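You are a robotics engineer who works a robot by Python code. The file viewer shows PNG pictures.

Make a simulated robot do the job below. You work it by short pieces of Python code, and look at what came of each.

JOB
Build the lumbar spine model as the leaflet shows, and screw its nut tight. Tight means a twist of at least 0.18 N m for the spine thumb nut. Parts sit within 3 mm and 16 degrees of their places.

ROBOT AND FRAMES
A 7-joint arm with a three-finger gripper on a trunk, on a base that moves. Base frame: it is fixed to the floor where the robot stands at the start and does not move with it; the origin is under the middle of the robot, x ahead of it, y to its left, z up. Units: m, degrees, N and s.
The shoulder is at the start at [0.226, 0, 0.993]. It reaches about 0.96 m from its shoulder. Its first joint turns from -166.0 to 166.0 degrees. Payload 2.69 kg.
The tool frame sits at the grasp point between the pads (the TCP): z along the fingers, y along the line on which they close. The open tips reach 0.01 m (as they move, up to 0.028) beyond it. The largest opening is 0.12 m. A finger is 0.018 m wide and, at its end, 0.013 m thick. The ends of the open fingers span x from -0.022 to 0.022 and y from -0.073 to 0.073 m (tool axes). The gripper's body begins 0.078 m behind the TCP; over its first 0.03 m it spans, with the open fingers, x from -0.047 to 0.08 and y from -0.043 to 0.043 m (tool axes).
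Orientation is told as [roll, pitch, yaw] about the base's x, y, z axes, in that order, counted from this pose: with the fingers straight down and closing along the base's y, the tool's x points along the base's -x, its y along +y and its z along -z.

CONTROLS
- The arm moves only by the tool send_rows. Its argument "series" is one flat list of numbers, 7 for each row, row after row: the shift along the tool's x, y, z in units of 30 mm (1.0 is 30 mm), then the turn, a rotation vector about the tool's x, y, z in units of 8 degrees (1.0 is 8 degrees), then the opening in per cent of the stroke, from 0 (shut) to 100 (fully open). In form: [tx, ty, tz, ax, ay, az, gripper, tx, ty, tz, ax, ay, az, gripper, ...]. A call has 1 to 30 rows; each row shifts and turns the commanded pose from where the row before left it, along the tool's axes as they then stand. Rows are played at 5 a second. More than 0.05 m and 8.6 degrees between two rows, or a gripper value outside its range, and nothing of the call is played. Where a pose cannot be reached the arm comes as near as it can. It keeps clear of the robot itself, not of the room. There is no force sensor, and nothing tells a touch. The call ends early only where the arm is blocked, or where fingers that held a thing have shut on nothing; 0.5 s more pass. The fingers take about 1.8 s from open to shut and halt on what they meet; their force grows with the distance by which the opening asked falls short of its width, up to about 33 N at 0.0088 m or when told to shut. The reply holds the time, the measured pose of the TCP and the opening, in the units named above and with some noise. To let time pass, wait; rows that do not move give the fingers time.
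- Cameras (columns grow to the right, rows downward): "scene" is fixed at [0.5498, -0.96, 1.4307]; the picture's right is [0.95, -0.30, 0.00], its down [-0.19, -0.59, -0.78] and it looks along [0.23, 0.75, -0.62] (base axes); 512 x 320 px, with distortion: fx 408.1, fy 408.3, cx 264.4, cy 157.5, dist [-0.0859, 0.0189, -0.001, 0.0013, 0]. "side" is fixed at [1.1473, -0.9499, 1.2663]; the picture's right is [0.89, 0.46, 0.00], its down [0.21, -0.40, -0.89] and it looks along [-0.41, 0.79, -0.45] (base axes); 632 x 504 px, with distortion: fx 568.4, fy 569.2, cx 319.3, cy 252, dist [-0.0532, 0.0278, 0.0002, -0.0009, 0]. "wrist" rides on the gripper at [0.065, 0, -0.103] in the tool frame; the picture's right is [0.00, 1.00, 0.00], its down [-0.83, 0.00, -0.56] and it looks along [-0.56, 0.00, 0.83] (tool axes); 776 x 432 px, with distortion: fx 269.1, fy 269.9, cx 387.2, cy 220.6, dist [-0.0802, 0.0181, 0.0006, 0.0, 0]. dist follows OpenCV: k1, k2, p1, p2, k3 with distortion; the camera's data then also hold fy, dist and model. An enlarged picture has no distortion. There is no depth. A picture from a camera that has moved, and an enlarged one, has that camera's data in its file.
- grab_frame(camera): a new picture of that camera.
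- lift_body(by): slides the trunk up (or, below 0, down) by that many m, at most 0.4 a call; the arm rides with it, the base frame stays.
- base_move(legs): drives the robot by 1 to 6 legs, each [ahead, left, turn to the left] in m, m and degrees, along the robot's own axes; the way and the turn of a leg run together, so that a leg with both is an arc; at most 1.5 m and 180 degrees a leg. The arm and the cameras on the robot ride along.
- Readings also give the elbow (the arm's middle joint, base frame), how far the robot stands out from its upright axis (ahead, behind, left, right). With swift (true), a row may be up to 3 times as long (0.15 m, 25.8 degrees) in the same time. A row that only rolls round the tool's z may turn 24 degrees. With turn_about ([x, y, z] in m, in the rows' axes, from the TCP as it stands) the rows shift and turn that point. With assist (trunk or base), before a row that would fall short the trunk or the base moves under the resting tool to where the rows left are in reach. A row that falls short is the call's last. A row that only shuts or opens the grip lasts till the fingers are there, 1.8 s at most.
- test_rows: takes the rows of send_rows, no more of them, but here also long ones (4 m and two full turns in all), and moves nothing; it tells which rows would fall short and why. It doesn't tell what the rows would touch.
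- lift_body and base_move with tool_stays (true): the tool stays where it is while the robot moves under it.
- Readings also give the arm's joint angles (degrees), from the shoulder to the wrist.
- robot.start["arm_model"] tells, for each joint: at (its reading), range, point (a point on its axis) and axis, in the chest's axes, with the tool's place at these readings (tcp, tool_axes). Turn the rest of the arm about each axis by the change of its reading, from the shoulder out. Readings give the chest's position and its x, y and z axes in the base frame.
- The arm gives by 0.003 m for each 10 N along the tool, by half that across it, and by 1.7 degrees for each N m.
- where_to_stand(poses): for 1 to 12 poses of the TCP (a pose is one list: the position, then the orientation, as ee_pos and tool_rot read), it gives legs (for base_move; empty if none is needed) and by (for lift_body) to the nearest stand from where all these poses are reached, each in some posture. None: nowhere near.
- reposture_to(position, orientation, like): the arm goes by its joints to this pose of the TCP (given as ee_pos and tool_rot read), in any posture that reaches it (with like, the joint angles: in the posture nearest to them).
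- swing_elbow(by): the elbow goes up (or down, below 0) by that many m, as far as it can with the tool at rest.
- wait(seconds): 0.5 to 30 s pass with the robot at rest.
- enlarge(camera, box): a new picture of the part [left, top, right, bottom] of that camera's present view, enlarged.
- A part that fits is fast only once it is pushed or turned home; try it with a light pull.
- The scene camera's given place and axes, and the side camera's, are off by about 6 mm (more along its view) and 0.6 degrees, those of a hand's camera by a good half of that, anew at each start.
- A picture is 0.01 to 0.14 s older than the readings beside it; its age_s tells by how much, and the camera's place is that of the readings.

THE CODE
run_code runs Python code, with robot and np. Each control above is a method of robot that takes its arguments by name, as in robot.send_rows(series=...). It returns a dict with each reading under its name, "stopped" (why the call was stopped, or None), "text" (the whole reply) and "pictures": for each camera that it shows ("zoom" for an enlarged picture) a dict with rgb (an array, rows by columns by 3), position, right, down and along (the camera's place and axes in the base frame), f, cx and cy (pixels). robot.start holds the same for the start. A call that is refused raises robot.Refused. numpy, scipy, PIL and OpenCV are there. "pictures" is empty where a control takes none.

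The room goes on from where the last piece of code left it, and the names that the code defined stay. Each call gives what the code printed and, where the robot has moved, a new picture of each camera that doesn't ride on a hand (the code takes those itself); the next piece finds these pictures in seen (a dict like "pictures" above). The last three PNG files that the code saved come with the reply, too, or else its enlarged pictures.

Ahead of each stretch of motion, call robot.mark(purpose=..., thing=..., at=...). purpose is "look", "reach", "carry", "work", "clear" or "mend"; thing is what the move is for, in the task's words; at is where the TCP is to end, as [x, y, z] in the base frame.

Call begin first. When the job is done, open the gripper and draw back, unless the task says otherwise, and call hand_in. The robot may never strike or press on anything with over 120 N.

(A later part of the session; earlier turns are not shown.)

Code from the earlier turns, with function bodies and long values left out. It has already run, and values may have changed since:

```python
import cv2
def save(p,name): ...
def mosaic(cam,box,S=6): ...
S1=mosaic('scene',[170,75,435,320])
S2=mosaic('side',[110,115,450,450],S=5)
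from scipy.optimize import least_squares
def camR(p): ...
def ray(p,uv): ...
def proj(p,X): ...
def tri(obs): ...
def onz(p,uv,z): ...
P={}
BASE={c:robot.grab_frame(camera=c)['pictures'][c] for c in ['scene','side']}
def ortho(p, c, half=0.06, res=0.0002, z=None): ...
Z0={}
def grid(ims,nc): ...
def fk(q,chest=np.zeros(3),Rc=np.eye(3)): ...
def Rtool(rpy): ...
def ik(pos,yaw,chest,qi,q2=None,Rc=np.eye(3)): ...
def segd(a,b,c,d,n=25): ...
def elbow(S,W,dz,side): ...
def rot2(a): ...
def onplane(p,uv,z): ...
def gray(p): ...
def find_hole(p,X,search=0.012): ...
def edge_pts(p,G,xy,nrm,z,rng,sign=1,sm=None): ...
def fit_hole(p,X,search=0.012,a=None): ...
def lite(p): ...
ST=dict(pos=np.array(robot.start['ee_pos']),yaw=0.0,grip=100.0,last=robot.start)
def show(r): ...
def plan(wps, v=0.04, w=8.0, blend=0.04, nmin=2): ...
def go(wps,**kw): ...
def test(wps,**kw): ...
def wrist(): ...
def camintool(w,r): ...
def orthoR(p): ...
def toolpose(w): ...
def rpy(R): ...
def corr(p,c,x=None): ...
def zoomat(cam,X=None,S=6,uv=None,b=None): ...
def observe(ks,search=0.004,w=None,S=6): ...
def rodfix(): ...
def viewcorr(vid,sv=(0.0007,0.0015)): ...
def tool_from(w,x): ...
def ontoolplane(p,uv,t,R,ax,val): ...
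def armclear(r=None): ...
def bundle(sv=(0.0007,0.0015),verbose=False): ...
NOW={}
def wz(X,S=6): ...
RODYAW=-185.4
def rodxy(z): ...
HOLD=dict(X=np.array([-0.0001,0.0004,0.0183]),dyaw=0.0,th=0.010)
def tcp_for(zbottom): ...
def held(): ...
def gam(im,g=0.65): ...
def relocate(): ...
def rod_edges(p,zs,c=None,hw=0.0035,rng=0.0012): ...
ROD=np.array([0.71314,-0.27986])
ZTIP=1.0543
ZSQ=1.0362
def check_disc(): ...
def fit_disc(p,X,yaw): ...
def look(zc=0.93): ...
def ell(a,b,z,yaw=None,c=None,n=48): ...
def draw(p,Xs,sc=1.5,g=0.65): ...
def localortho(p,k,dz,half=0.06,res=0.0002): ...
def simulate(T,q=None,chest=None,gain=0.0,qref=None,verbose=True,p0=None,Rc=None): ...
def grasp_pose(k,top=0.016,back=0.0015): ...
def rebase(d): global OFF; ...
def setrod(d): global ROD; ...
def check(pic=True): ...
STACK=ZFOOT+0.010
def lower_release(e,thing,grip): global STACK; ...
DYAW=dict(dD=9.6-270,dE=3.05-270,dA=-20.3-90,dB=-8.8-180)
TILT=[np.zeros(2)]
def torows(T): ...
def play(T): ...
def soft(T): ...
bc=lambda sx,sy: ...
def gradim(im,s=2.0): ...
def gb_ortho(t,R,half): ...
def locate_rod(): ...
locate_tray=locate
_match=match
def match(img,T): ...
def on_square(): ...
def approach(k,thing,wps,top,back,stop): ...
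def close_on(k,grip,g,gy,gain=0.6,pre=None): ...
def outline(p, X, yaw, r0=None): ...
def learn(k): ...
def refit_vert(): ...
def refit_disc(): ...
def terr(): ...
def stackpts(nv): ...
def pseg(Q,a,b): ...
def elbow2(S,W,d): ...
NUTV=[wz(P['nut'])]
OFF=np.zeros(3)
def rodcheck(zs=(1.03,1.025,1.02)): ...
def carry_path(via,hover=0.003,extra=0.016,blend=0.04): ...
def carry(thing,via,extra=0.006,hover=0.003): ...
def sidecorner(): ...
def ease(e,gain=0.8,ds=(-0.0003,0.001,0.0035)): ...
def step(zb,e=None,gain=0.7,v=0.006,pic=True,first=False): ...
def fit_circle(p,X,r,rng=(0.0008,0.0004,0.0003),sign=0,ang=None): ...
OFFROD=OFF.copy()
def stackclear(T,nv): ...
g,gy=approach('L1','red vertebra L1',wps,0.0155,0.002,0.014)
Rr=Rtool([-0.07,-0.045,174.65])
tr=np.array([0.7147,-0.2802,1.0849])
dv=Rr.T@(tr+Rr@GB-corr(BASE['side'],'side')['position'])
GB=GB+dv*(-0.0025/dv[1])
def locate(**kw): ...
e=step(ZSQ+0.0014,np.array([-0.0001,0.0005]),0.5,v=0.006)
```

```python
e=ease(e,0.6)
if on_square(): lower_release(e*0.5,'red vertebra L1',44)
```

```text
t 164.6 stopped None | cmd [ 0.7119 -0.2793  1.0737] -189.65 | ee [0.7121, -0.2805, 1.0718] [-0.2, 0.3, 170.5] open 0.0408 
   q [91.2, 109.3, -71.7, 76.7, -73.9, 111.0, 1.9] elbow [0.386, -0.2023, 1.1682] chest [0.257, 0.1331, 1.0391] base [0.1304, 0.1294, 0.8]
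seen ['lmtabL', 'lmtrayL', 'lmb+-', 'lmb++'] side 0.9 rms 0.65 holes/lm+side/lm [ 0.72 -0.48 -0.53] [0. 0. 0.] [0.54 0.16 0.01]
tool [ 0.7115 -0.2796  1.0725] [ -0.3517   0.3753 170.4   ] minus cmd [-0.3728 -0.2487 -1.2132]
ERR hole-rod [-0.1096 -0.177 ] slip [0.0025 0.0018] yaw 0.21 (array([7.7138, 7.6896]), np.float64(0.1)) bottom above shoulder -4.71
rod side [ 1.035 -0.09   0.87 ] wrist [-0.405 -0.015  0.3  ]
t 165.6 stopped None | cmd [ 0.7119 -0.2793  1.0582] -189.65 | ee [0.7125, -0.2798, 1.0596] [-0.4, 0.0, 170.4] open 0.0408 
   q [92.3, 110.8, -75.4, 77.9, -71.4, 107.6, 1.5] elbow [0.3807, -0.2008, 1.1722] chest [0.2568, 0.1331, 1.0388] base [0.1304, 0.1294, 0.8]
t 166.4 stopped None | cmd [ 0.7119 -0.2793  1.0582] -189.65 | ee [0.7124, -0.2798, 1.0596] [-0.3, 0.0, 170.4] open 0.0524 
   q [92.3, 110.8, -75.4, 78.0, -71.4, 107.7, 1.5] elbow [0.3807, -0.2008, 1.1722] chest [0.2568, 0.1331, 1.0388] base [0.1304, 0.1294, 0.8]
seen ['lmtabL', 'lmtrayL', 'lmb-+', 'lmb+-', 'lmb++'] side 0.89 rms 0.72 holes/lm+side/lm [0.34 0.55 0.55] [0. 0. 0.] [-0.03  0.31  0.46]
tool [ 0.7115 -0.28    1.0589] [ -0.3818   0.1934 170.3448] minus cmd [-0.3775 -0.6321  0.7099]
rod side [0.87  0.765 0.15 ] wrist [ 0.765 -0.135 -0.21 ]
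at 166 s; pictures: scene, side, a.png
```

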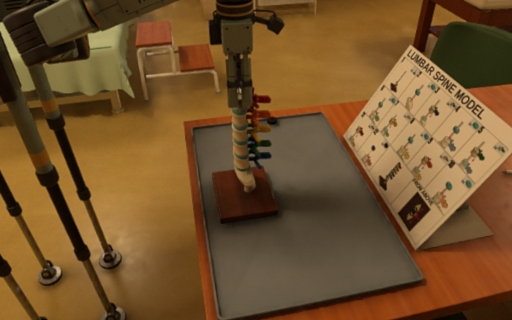

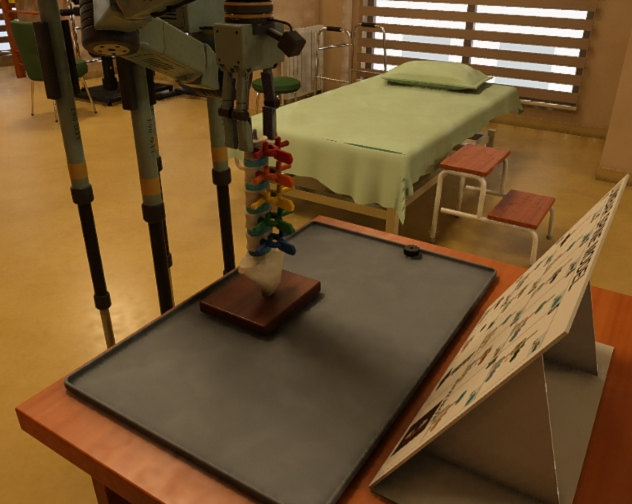

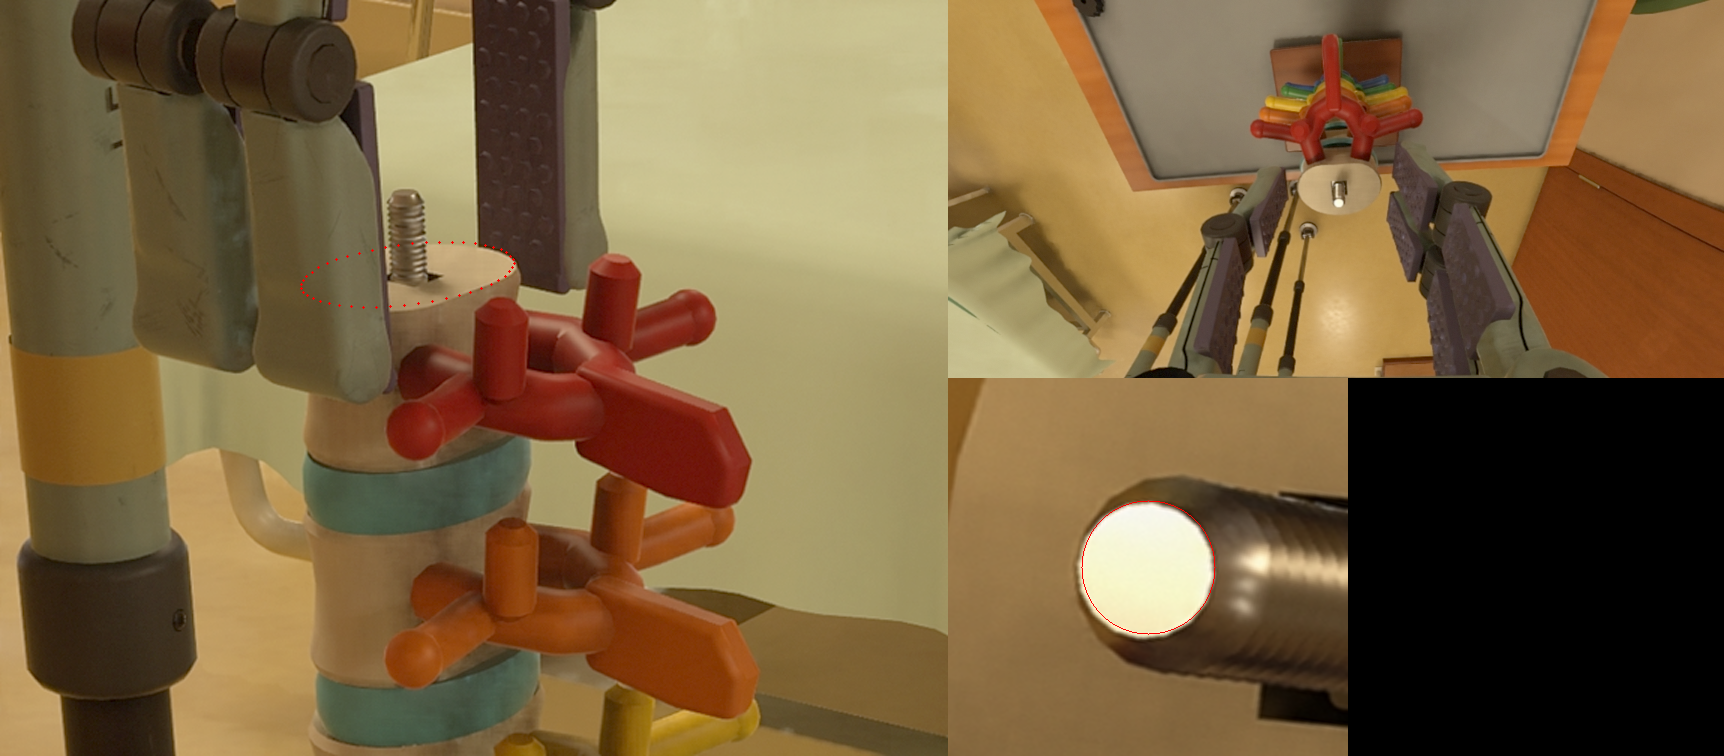

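```python
views=[corr(Z0['nut'][c],c) for c in BASE]+NUTV
obs=[]
for v_ in views:
    par,m=fit_circle(v_,P['nut'],0.0032,rng=(0.0015,0.0008,0.0005),sign=1);print(par,m);obs.append((v_,proj(v_,np.r_[par[:2],P['nut'][2]])))
X,res=tri(obs);print('nut',X,res*1000);P['nut']=X
ims=[]
for v_ in views:
    o=gam(ortho(v_,X,0.02,0.0001),0.4);cv2.circle(o,(200,200),150,(255,0,0),1);cv2.circle(o,(200,200),32,(255,0,0),1);ims.append(o)
a=np.radians(np.arange(0,360,1.));n=np.c_[np.cos(a),np.sin(a)]
E,w_=edge_pts(NUTV[0],gray(NUTV[0]),X[:2]+n*0.0143,n,X[2],0.0015,0);rr=np.linalg.norm(E-X[:2],axis=1);sel=(a>0.2)&(a<2.9)
ph=np.degrees(np.angle(np.sum((rr[sel]-rr[sel].mean())*np.exp(12j*a[sel]))))/12;print('lobe phase',ph,np.percentile(rr[sel],[3,97]))
save(grid(ims,4),'a.png')
zs=zoomat('side',np.r_[ROD+[0.02,0],STACK]);zw=wz(np.r_[ROD+[0.025,0],STACK],3.5);zc=zoomat('scene',np.r_[ROD+[0.02,0],STACK])
save(grid([gam(zs['rgb']),gam(zw['rgb'])],2),'b.png')
z=corr(Z0['nut']['side'],'side');im=draw(z,[ell(0.015,0.015,X[2],c=X[:2]),ell(0.015,0.015,X[2]-0.011,c=X[:2]),ell(0.009,0.009,0.7663,c=X[:2])],6,0.35);u=(proj(z,X)*6).astype(int);save(im[u[1]-200:u[1]+450,u[0]-400:u[0]+400],'c.png');print(STACK)
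```

```text
[ 0.8756 -0.0049  0.0032] 0.023778558150860725
[ 0.8762 -0.0052  0.0032] 0.024890272025174156
[ 0.8759 -0.0045  0.0033] 0.01690845169338901
[ 0.8757 -0.005   0.0033] 0.014593211309363264
nut [ 0.8759 -0.0042  0.7813] [0.0688 0.0662 0.0541 0.1481]
lobe phase 8.408072881407103 [0.0135 0.0156]
1.0412000000000001
at 166 s; pictures: a.png, b.png, c.png
```

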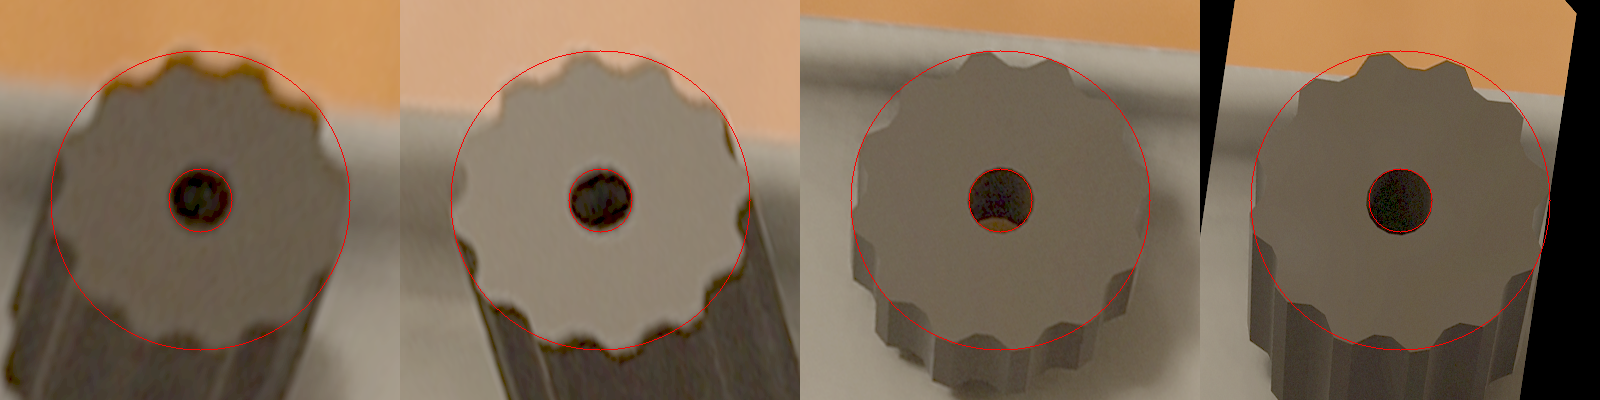

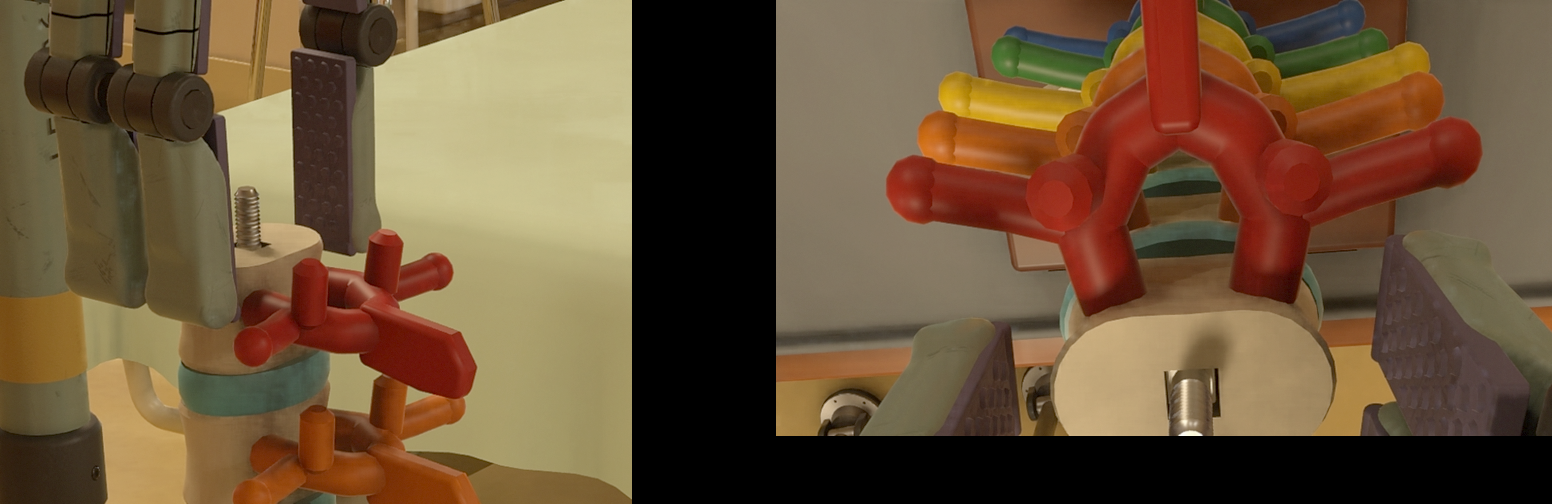

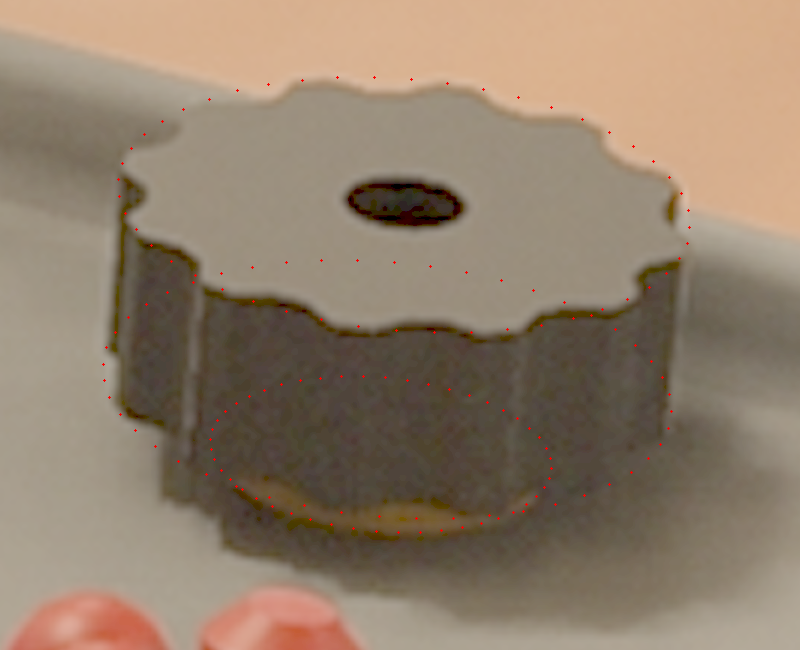

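```python
for a_,b_ in [((385,233),(1059-776,199)),((309,262),(1296-776,185))]:
    X,res=tri([(zs,a_),(zw,b_)]);print('process',X,(X[:2]-ROD)@rot2(-5.4),np.linalg.norm(X[:2]-ROD),X[2]-STACK,res*1000)
X,res=tri([(corr(S1,'scene'),(140,313)),(corr(S2,'side'),(1022,532))]);print('rim corner',X,res)
ims=[]
for zz in (0.770,0.773):
    for v_ in (views[1],views[0],views[2],views[3]): ims.append(gam(ortho(v_,[0.845,0.015,zz],0.02,0.0001),0.5))
save(grid(ims,4),'a.png')
```

```text
process [ 0.7444 -0.2686  1.0449] [0.03   0.0142] 0.03320449370831953 0.003673528959900807 [0.0448 0.0448]
process [ 0.7412 -0.2974  1.0448] [ 0.0296 -0.0148] 0.03309525182794268 0.0035505321569977433 [0.1008 0.1008]
rim corner [0.6493 0.0318 0.7752] [0.0005 0.0005]
at 166 s; pictures: a.png
```

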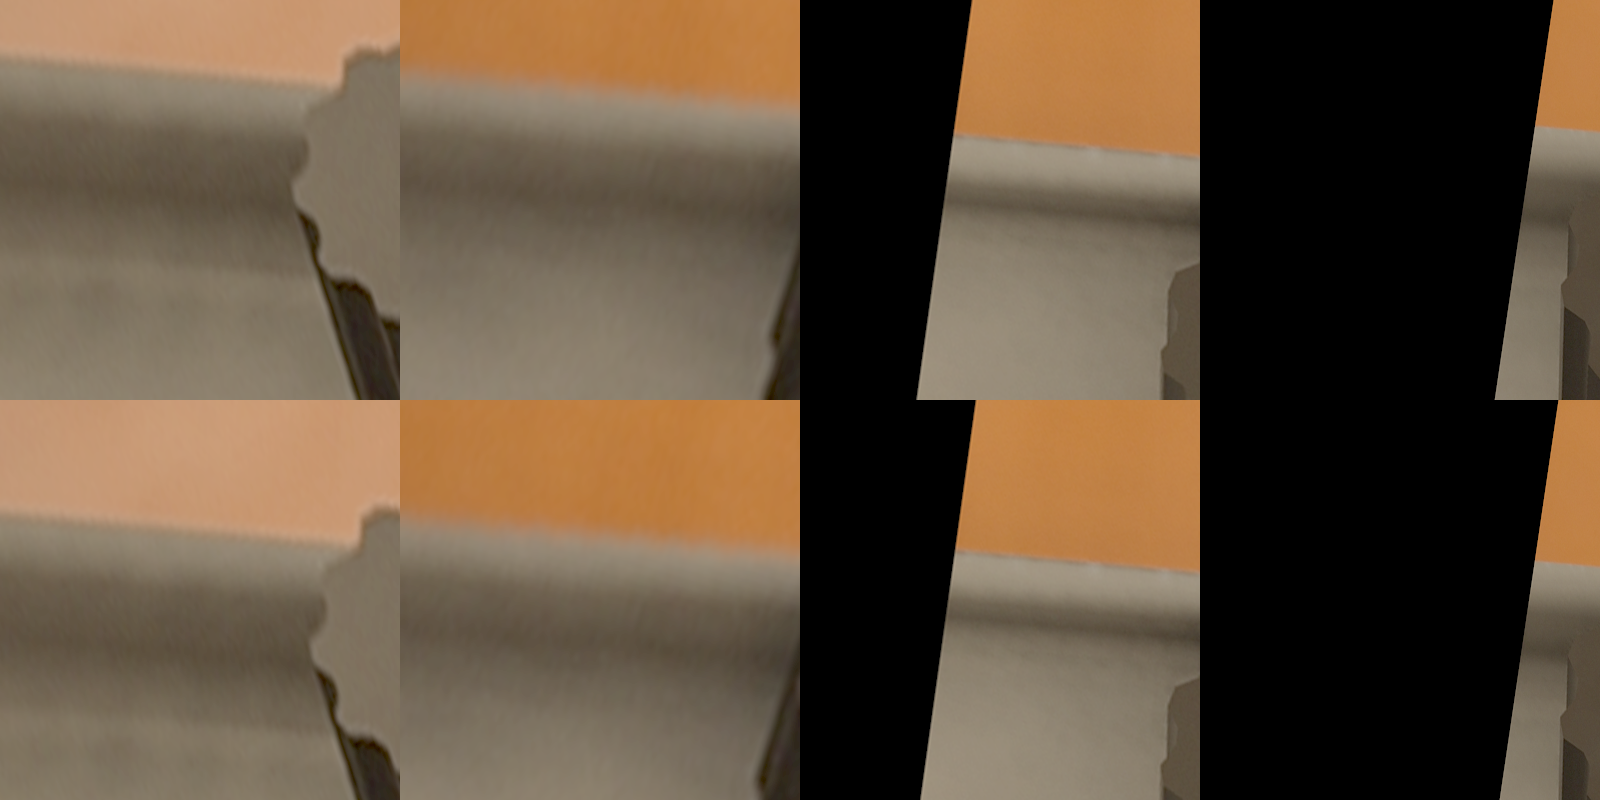

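```python
OFFROD=OFF.copy();print(OFFROD)
TILT[0]=np.array([-0.25,-0.1])
DYAW['nut']=-98.0
g,gy=grasp_pose('nut',0.0208,0.0)
c=ST['pos'].copy()
robot.mark(purpose='reach',thing='spine thumb nut',at=[float(x) for x in g])
T=soft(plan([([c[0],c[1],1.098],None,None),([0.765,-0.265,1.098],-183,40),([0.868,-0.02,0.97],-112,35),([g[0],g[1],g[2]+0.06],gy,None),(g+[0,0,0.008],gy,None)],blend=0.035))
print(T[:5]);o=simulate(T);assert stackclear(T,5)>0.09
tx=robot.test_rows(series=sum(torows(T),[]))['text'];print(tx);assert 'every row' in tx
play(T)
def locate_nut():
    w=wrist();NOW.update(w=w,vx=np.zeros(6));z=wz(P['nut'],6)
    o=gray(dict(rgb=ortho(z,P['nut'],0.009,0.0001))).astype(np.float32);gx,gy_=np.meshgrid(np.arange(101)-50,np.arange(101)-50)
    d,sc=_match(o,(np.hypot(gx,gy_)>32).astype(np.float32));X0=P['nut']+np.array([d[0]-40,-(d[1]-40),0])*0.0001
    par,m=fit_circle(z,X0,0.0032,sign=1);t,R=tool_from(w,np.zeros(6));X=np.r_[par[:2],P['nut'][2]]
    print('hole r',par[2]*1000,m,sc,'nut in tool',R.T@(X-t)*1000);t=t-(X-P['nut']);NOW.update(t=t,R=R);print('tool',t,rpy(R),(t-ST['pos'])*1000)
    return t,R,z
t,R,z=locate_nut()
hw=ST['last']['opening']/2+0.0008
tips=[t+R@np.array(x) for x in [(0.009,-hw,0.026),(-0.009,-hw,0.026),(-0.022,hw,0.026),(0.022,hw,0.026)]]
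save(np.hstack([draw(zoomat('side',P['nut']),[np.array(tips)],2)[250:686,300:950],draw(zoomat('scene',P['nut']),[np.array(tips)],3)[200:636,500:1050],gam(z['rgb'],0.5)[:436]]),'a.png')
```

```text
[ 0.0003 -0.0003  0.0007]
[[   0.7119   -0.2793    1.0746 -189.6501   44.    ]
 [   0.7294   -0.2746    1.0973 -187.4606   42.683 ]
 [   0.7622   -0.2587    1.0939 -181.4755   40.3018]
 [   0.7781   -0.2337    1.0817 -173.9424   39.3621]
 [   0.7891   -0.2078    1.0681 -166.4094   38.8316]]
end q [ 63.2  90.7 -89.7  95.4 -89.3  90.2 -49.3] elbow [ 0.554 -0.169  1.044] min clear [0.144 0.194] qmin [ 63.  91. -90.  68. -89.  90. -49.] qmax [ 92. 114. -75.  95. -71. 111.   1.]
stack clear [0.242 0.255 0.242 0.231 0.222 0.214 0.207 0.201 0.193 0.186 0.179 0.17  0.154 0.14  0.13  0.125 0.125 0.124 0.124]
every row is in reach
t 170.6 stopped None | cmd [ 0.8756 -0.0042  0.8101] -98.0 | ee [0.8727, -0.0047, 0.8093] [-0.1, -0.1, -97.9] open 0.0407 
   q [63.4, 92.3, -91.3, 95.8, -87.9, 88.5, -49.2] elbow [0.5518, -0.1702, 1.0551] chest [0.2568, 0.1331, 1.0392] base [0.1304, 0.1294, 0.8]
hole r 3.2879018291639976 0.037023120531757714 0.7260881066322327 nut in tool [ 0.966   2.6004 27.032 ]
tool [ 0.8732 -0.0048  0.8083] [ -0.085   -0.0079 -97.8882] [-2.371  -0.6435 -1.7641]
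at 171 s; pictures: scene, side, a.png
```

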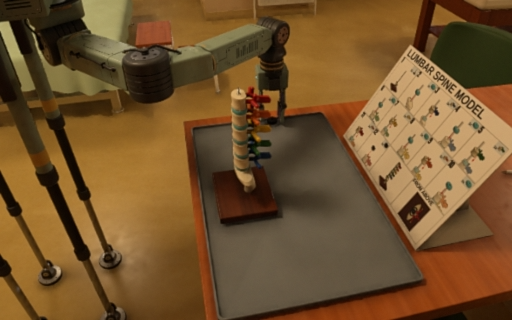

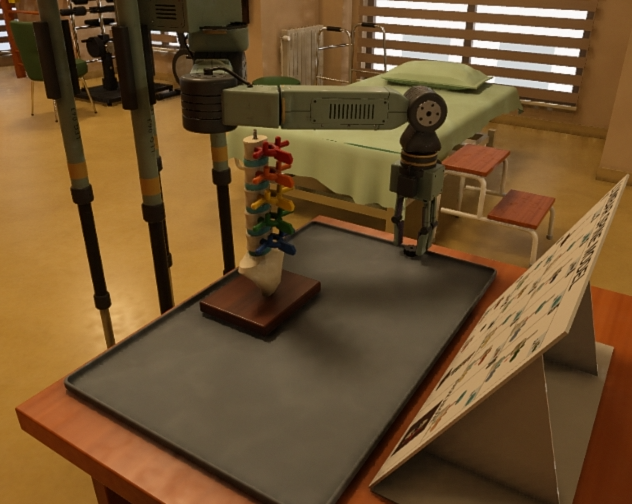

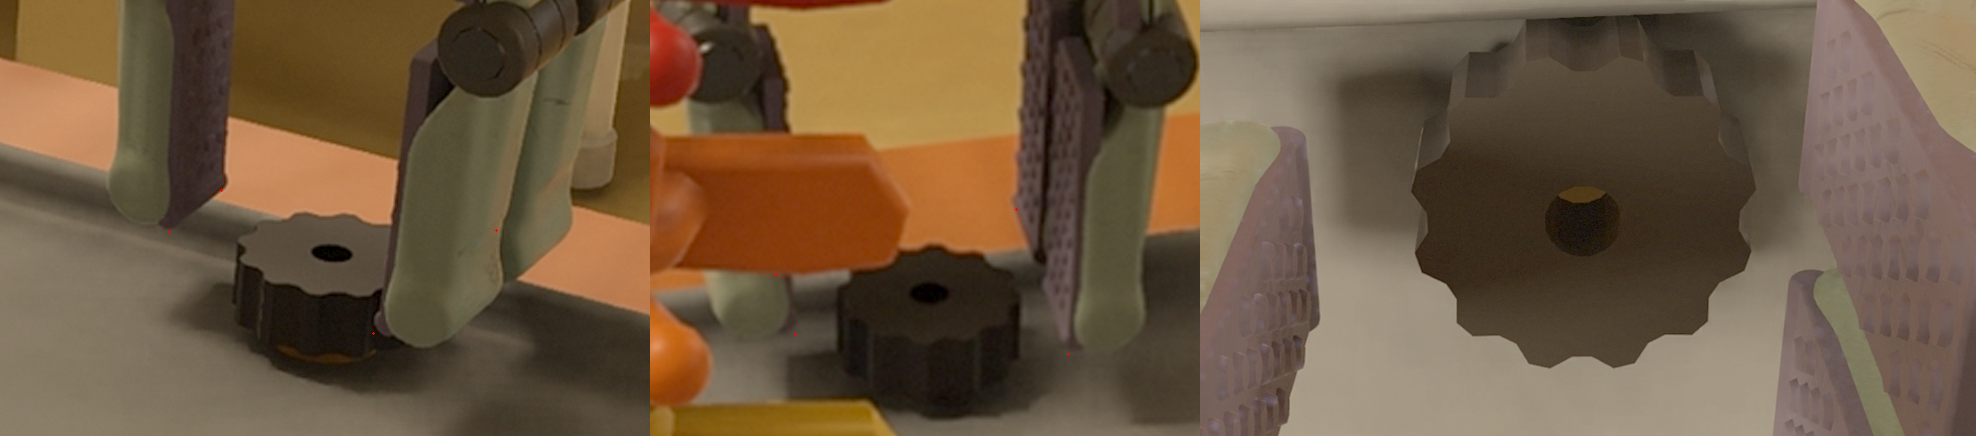

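```python
rebase([-0.0015,-0.0003,-0.0008])
go([(g,gy,None)],v=0.005)
t,R,z=locate_nut()
def nutpics():
    t,R=NOW['t'],NOW['R'];hw=ST['last']['opening']/2+0.0008
    tips=[t+R@np.array(x) for x in [(0.009,-hw,0.026),(-0.009,-hw,0.026),(-0.022,hw,0.026),(0.022,hw,0.026)]]
    save(np.hstack([draw(zoomat('side',P['nut']),[np.array(tips)],2)[250:686,300:950],draw(zoomat('scene',P['nut']),[np.array(tips)],3)[200:636,500:1050],gam(wz(P['nut'])['rgb'],0.5)[:436]]),'a.png')
nutpics()
```

```text
t 171.5 stopped None | cmd [ 0.8756 -0.0042  0.8021] -98.0 | ee [0.8756, -0.0056, 0.8026] [0.0, -0.1, -97.9] open 0.0407 
   q [63.1, 91.9, -91.9, 95.2, -88.4, 87.9, -49.4] elbow [0.5565, -0.1726, 1.0508] chest [0.2565, 0.133, 1.0393] base [0.1304, 0.1294, 0.8]
hole r 3.309439545040694 0.02654478416818057 0.7620859146118164 nut in tool [ 0.9487  0.0309 21.0951]
tool [ 0.8757 -0.0052  0.8024] [  0.1493   0.0289 -97.9424] [ 0.0795 -0.9801  0.2944]
at 172 s; pictures: scene, side, a.png
```

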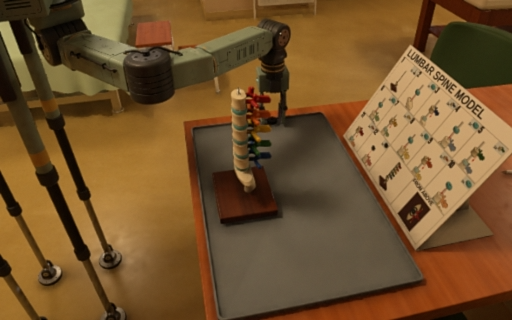

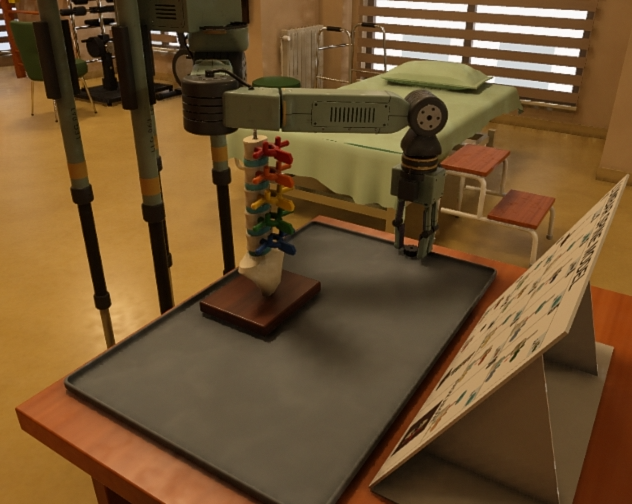

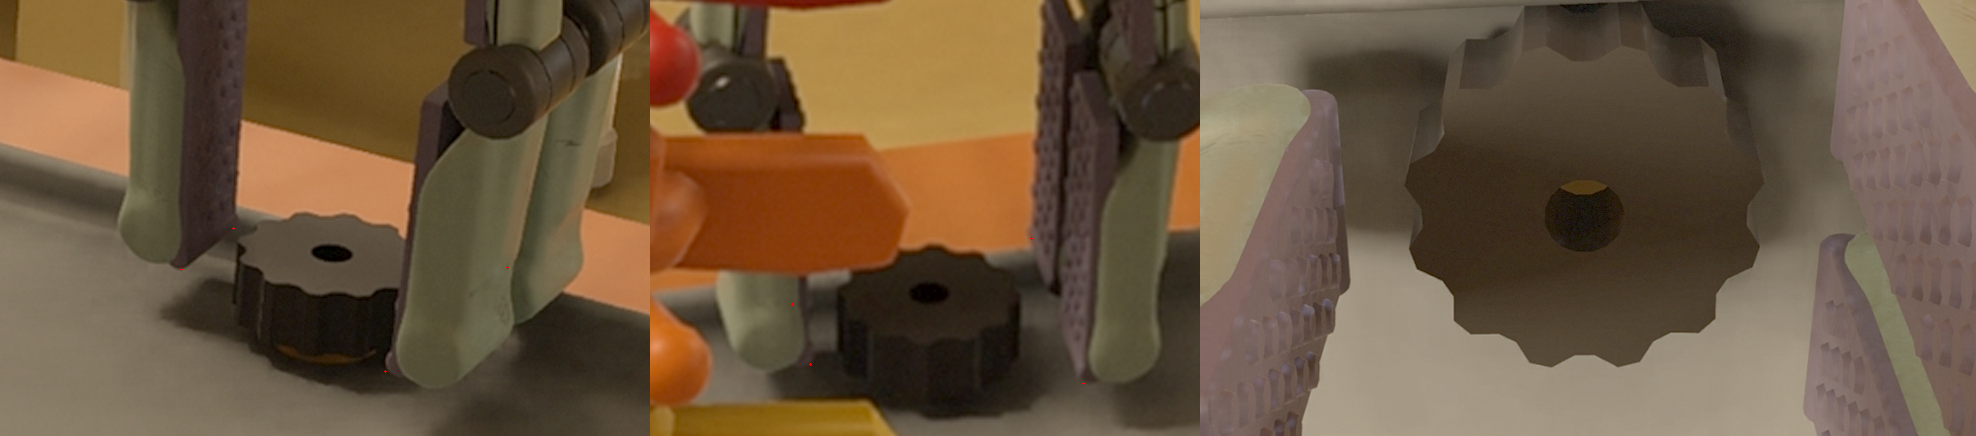

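```python
rebase([0,-0.0007,0])
play(np.array([np.r_[g,gy,ST['grip']],np.r_[g,gy,17]]))
def fit_nut(p,X,ph,sel=None):
    # outline of the fluted top: lobes flat +-3.75 deg at R, flutes flat at R-1.5 mm
    G=gray(p);par=np.array([X[0],X[1],ph,1.0]);a=np.arange(0,360,1.5)
    if sel is not None: a=a[sel(a)]
    def rad(a,ph): u=np.abs((a-ph+15)%30-15);return np.interp(u,[0,3.75,11.25,15],[0.015,0.015,0.0135,0.0135])
    n=np.c_[np.cos(np.radians(a)),np.sin(np.radians(a))]
    for rg in (0.0012,0.0006,0.0004):
        E,w_=edge_pts(p,G,par[:2]+n*(par[3]*rad(a,par[2]))[:,None],n,X[2],rg,0)
        def f(q):
            d=E-q[:2];return (np.linalg.norm(d,axis=1)-q[3]*rad(np.degrees(np.arctan2(d[:,1],d[:,0])),q[2]))*1000
        s=least_squares(f,par,x_scale=[1e-3,1e-3,5,0.05],loss='cauchy',f_scale=0.08);par=s.x
    return par,np.median(np.abs(s.fun))
def farside(yaw,half=60): return lambda a:np.abs((a-yaw+180)%360-180)<half
print('ref',fit_nut(NUTV[0],P['nut'],7,farside(90,70)),fit_nut(NUTV[1],P['nut'],7,farside(90,60)))
t,R,z=locate_nut();nutpics()
t0,R0=tool_from(NOW['w'],np.zeros(6));X=P['nut']+t0-t
par,m=fit_nut(z,X,7,farside(ST['yaw']));print(par,m)
Xs=z['position']+(np.r_[par[:2],X[2]]-z['position'])/par[3];print('nut in tool by size',R0.T@(Xs-t0)*1000)
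HOLD.update(X=R0.T@(Xs-t0),dyaw=0.0,th=0.015,k='nut',ax=R0.T@np.array([0,0,-1.]),ph=par[2]-rpy(R0)[2])
HOLD['ref']=robot.enlarge(camera='wrist',box=[323,150,453,222])['pictures']['zoom']['rgb']
```

```text
t 172.4 stopped None | cmd [ 0.8756 -0.0042  0.8021] -98.0 | ee [0.876, -0.0057, 0.8026] [0.3, 0.0, -97.9] open 0.0292 
   q [63.2, 91.8, -91.8, 95.3, -88.5, 87.8, -49.4] elbow [0.5492, -0.1705, 1.0487] chest [0.2567, 0.1331, 1.0392] base [0.1304, 0.1294, 0.8]
ref (array([ 0.8759, -0.0043,  7.9   ,  1.0035]), np.float64(0.029556795774838412)) (array([ 0.8757, -0.0044,  7.8636,  0.9995]), np.float64(0.014024143094698918))
hole r 3.3467882387484322 0.030184204269277648 0.7038999199867249 nut in tool [ 0.4677  0.2932 22.4202]
tool [ 0.8754 -0.0047  0.8037] [  0.2008   0.0965 -97.93  ] [-0.1409 -0.4911  1.6182]
[ 0.8763 -0.0043  8.8738  1.0101] 0.012848663194060632
nut in tool by size [ 1.0827  0.2742 21.2024]
at 172 s; pictures: scene, side, a.png
```

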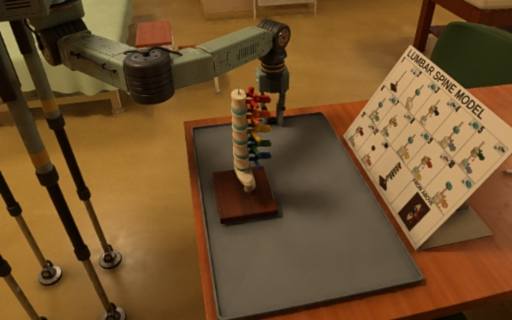

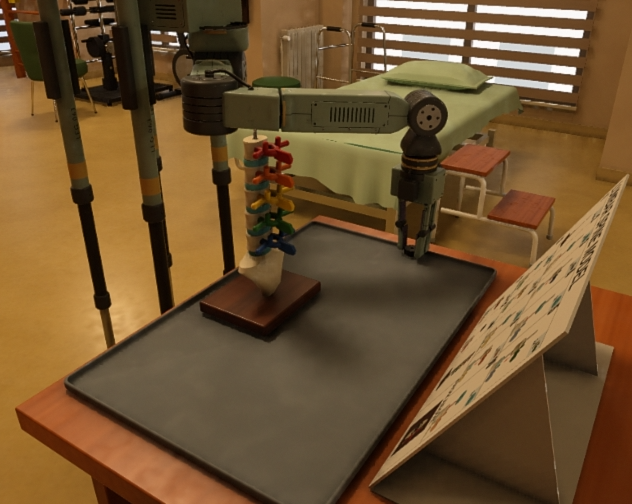

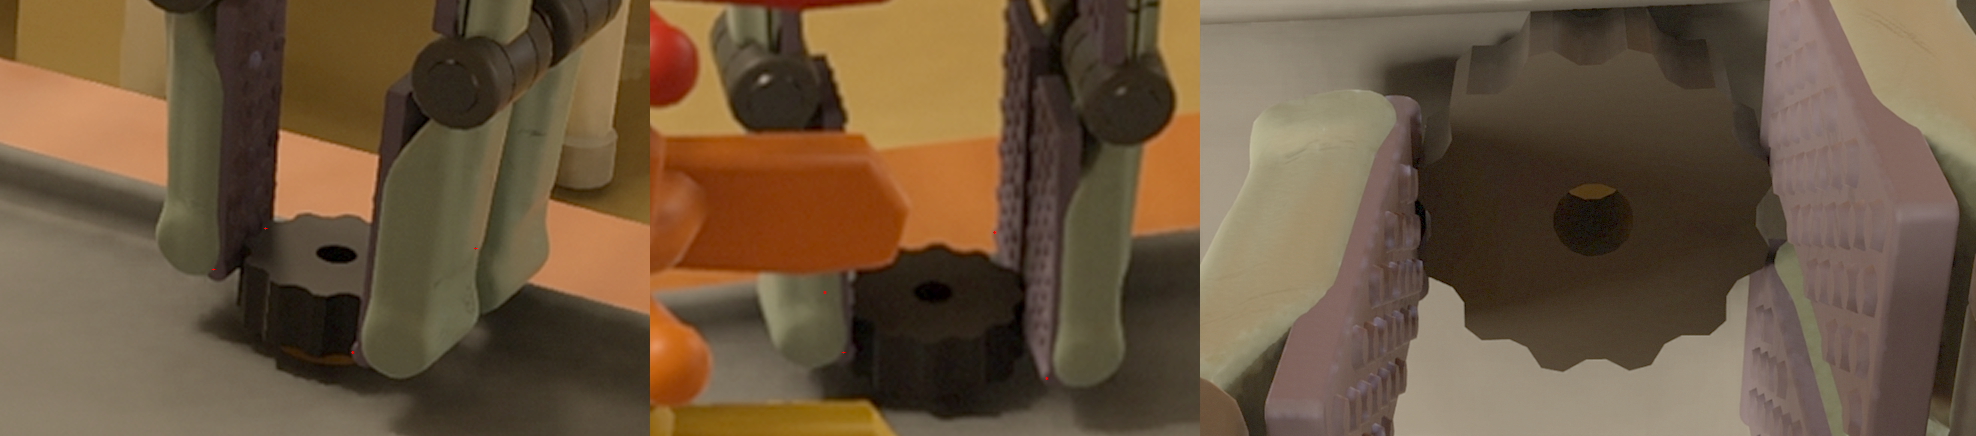

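```python
HOLD['dyaw']=RODYAW+55
rebase(OFFROD-OFF)
assert stackclear(carry_path([0.765,-0.195,0.90],0.003,0.009,0.03),5)>0.09
carry('spine thumb nut',[0.765,-0.195,0.90],extra=0.009,hover=0.003)
def nutcheck(search=True):
    w=wrist();t,R=tool_from(w,np.zeros(6));NOW.update(w=w,vx=np.zeros(6),t=t,R=R)
    X0=held();zs=zoomat('side',X0);zc=zoomat('scene',X0);NOW.update(zs=zs,zc=zc)
    cur=robot.enlarge(camera='wrist',box=[323,150,453,222])['pictures']['zoom']['rgb']
    ed=cv2.Canny(cv2.GaussianBlur(gam(HOLD['ref'],0.5),(5,5),0),30,70)>0;cur=gam(cur,0.5);cur[ed]=(255,0,0)
    ims=[]
    for z,sc in ((zs,3),(zc,4)):
        im=gam(cv2.resize(z['rgb'],None,fx=sc,fy=sc,interpolation=cv2.INTER_CUBIC),0.5);u=(proj(z,X0)*sc).astype(int);ims.append(im[u[1]-200:u[1]+500,u[0]-350:u[0]+350])
    save(np.hstack(ims),'a.png');save(np.hstack([cur[:430],gam(w['rgb'])[:430]]),'b.png');print('rough',X0,rpy(R))
nutcheck()
```

```text
stack clear [0.126 0.131 0.14  0.149 0.157 0.165 0.175 0.186 0.199 0.211 0.224 0.237 0.244 0.246 0.249 0.247 0.245 0.245]
end q [  88.3  107.4  -66.4   73.4  -78.5  116.8 -132.8] elbow [ 0.403 -0.204  1.16 ] min clear [0.145 0.194] qmin [  63.   93.  -91.   73.  -87.   89. -133.] qmax [ 88. 109. -66.  95. -74. 117. -49.]
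18 every row is in reach
t 176.4 stopped None | cmd [ 0.7135 -0.281   1.0935] -55.0 | ee [0.7148, -0.2822, 1.0926] [-0.4, 0.0, -55.1] open 0.0292 
   q [89.4, 111.7, -72.1, 72.7, -73.3, 112.8, -134.2] elbow [0.3954, -0.1953, 1.1808] chest [0.2556, 0.1319, 1.0373] base [0.1304, 0.1294, 0.8]
rough [ 0.713  -0.2823  1.0723] [ -0.3882   0.0592 -55.1217]
at 176 s; pictures: scene, side, a.png, b.png
```

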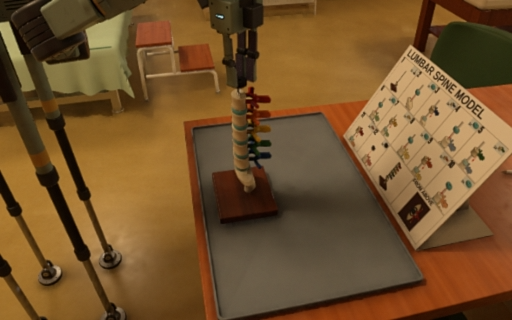

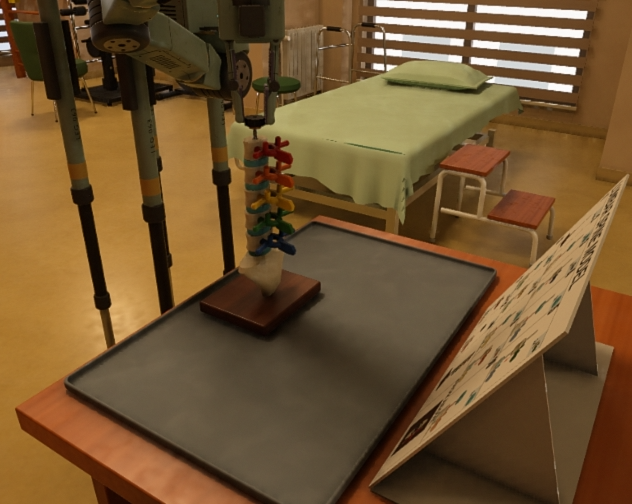

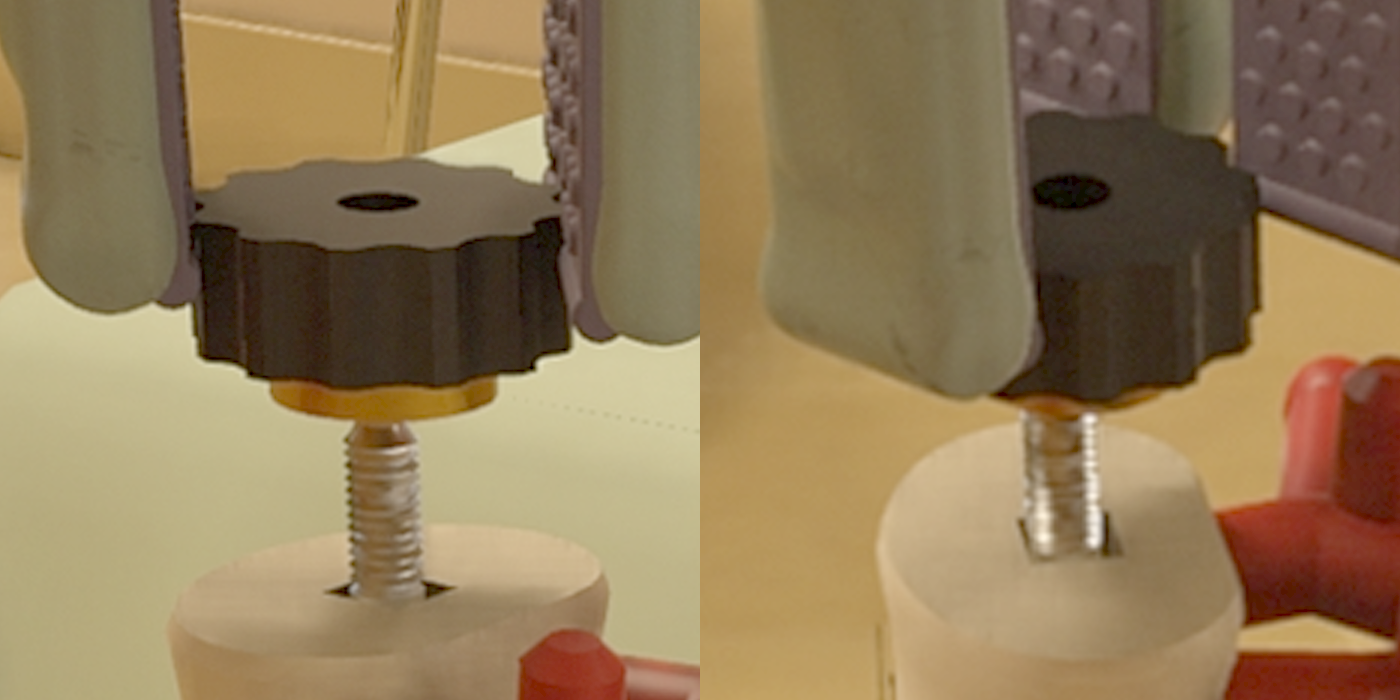

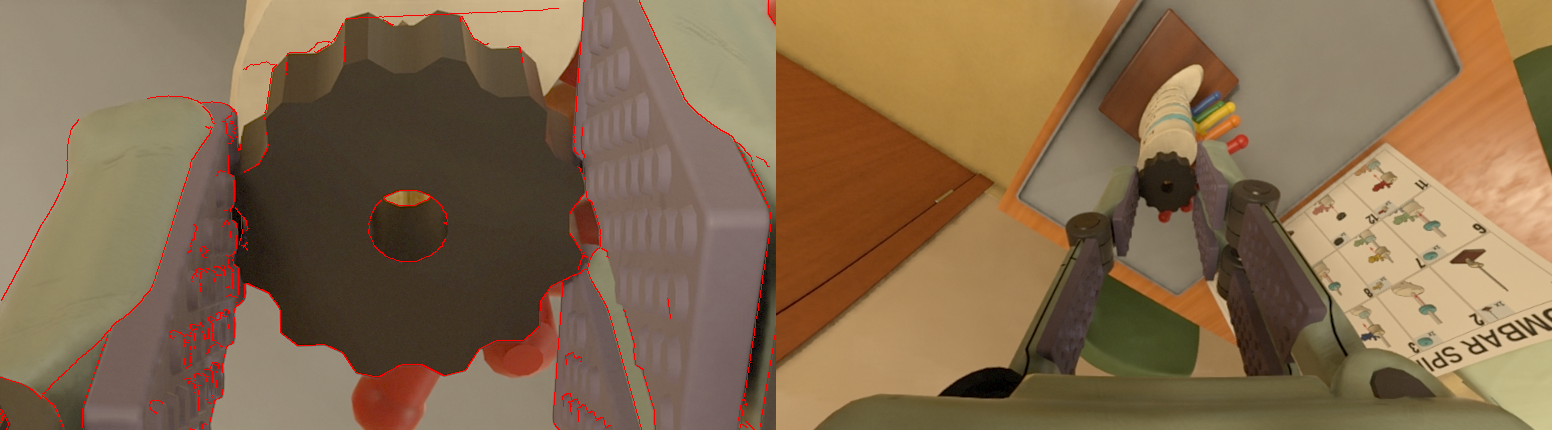

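```python
def hole_uv(z,X0,half=0.011):
    o=np.log(gray(dict(rgb=ortho(z,X0,half,0.0001)))+4).astype(np.float32);gx,gy_=np.meshgrid(np.arange(91)-45,np.arange(91)-45)
    d,sc=_match(np.minimum(o,np.percentile(o,45)),(np.hypot(gx,gy_)>32).astype(np.float32));c=o.shape[0]/2-45;X=X0+np.array([d[0]-c,-(d[1]-c),0])*0.0001
    par,m=fit_circle(z,X,0.0032,rng=(0.0008,0.0006),sign=1)
    return proj(z,np.r_[par[:2],X0[2]]),(round(par[2]*1000,2),round(m,3),round(sc,2))
def nutworld(X0=None):
    X0=held() if X0 is None else X0;out=[]
    for S in (6,5.6):
        zs=zoomat('side',X0,S);zc=zoomat('scene',X0,S);(a,ia),(b,ib)=hole_uv(zs,X0),hole_uv(zc,X0)
        X,res=tri([(zs,a),(zc,b)]);out.append(X);print('nut-rod',(X[:2]-ROD)*1000,'bottom-tip',round((X[2]-0.015-ZTIP)*1000,2),'gap',round((X[2]-0.015-STACK)*1000,2),res[0]*1000,ia,ib)
    return np.mean(out,0)
N=nutworld()
```

```text
nut-rod [ 1.6684 -1.2954] bottom-tip 3.02 gap 16.12 0.07123789359594376 (np.float64(3.2), np.float64(0.06), 0.92) (np.float64(3.25), np.float64(0.035), 0.95)
nut-rod [ 1.5198 -1.1388] bottom-tip 2.89 gap 15.99 0.013746069279437912 (np.float64(3.25), np.float64(0.056), 0.92) (np.float64(3.26), np.float64(0.053), 0.94)
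at 176 s; pictures: 1098_zoom.png, 1099_zoom.png, 1100_zoom.png
```

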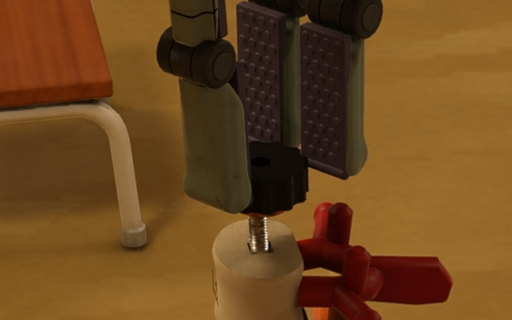

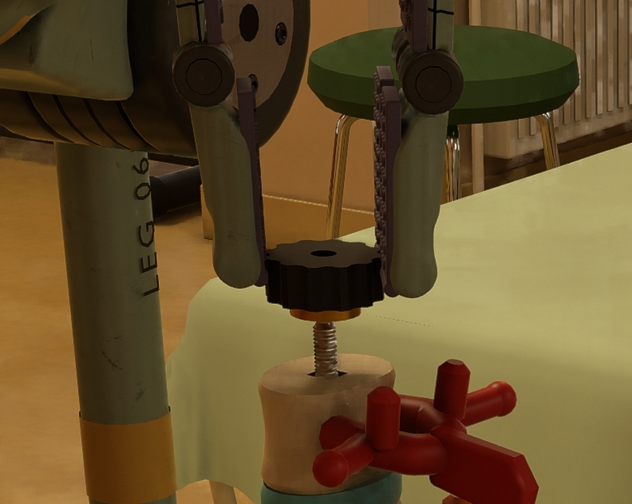

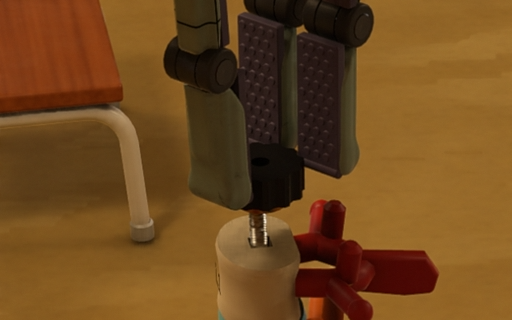

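```python
def nutmove(zb,e,gain):
    rebase(np.r_[gain*np.array(e),0]);tg,y=tcp_for(zb);T=plan([(tg,y,None)],v=0.003);T[:,:2]=tg[:2];play(T)
    nutcheck();return nutworld(np.r_[ROD,zb+0.015])
TILT[0]=np.array([-0.25,0])
N=nutmove(ZTIP+0.0003,N[:2]-ROD,0.7)
```

```text
t 177.4 stopped None | cmd [ 0.7135 -0.281   1.0908] -55.0 | ee [0.7143, -0.2825, 1.0893] [0.0, -0.1, -54.7] open 0.0292 
   q [90.0, 111.3, -71.8, 73.7, -73.3, 112.3, -134.1] elbow [0.3945, -0.1964, 1.1776] chest [0.2555, 0.1319, 1.0373] base [0.1304, 0.1294, 0.8]
rough [ 0.7118 -0.2807  1.069 ] [  0.059    0.0366 -54.8423]
nut-rod [ 0.5217 -0.3913] bottom-tip -0.03 gap 13.07 0.02943195374847042 (np.float64(3.24), np.float64(0.027), 0.92) (np.float64(3.28), np.float64(0.041), 0.95)
nut-rod [ 0.4936 -0.404 ] bottom-tip -0.01 gap 13.09 0.012829265938059933 (np.float64(3.2), np.float64(0.037), 0.92) (np.float64(3.25), np.float64(0.037), 0.94)
at 177 s; pictures: scene, side, a.png, b.png
```

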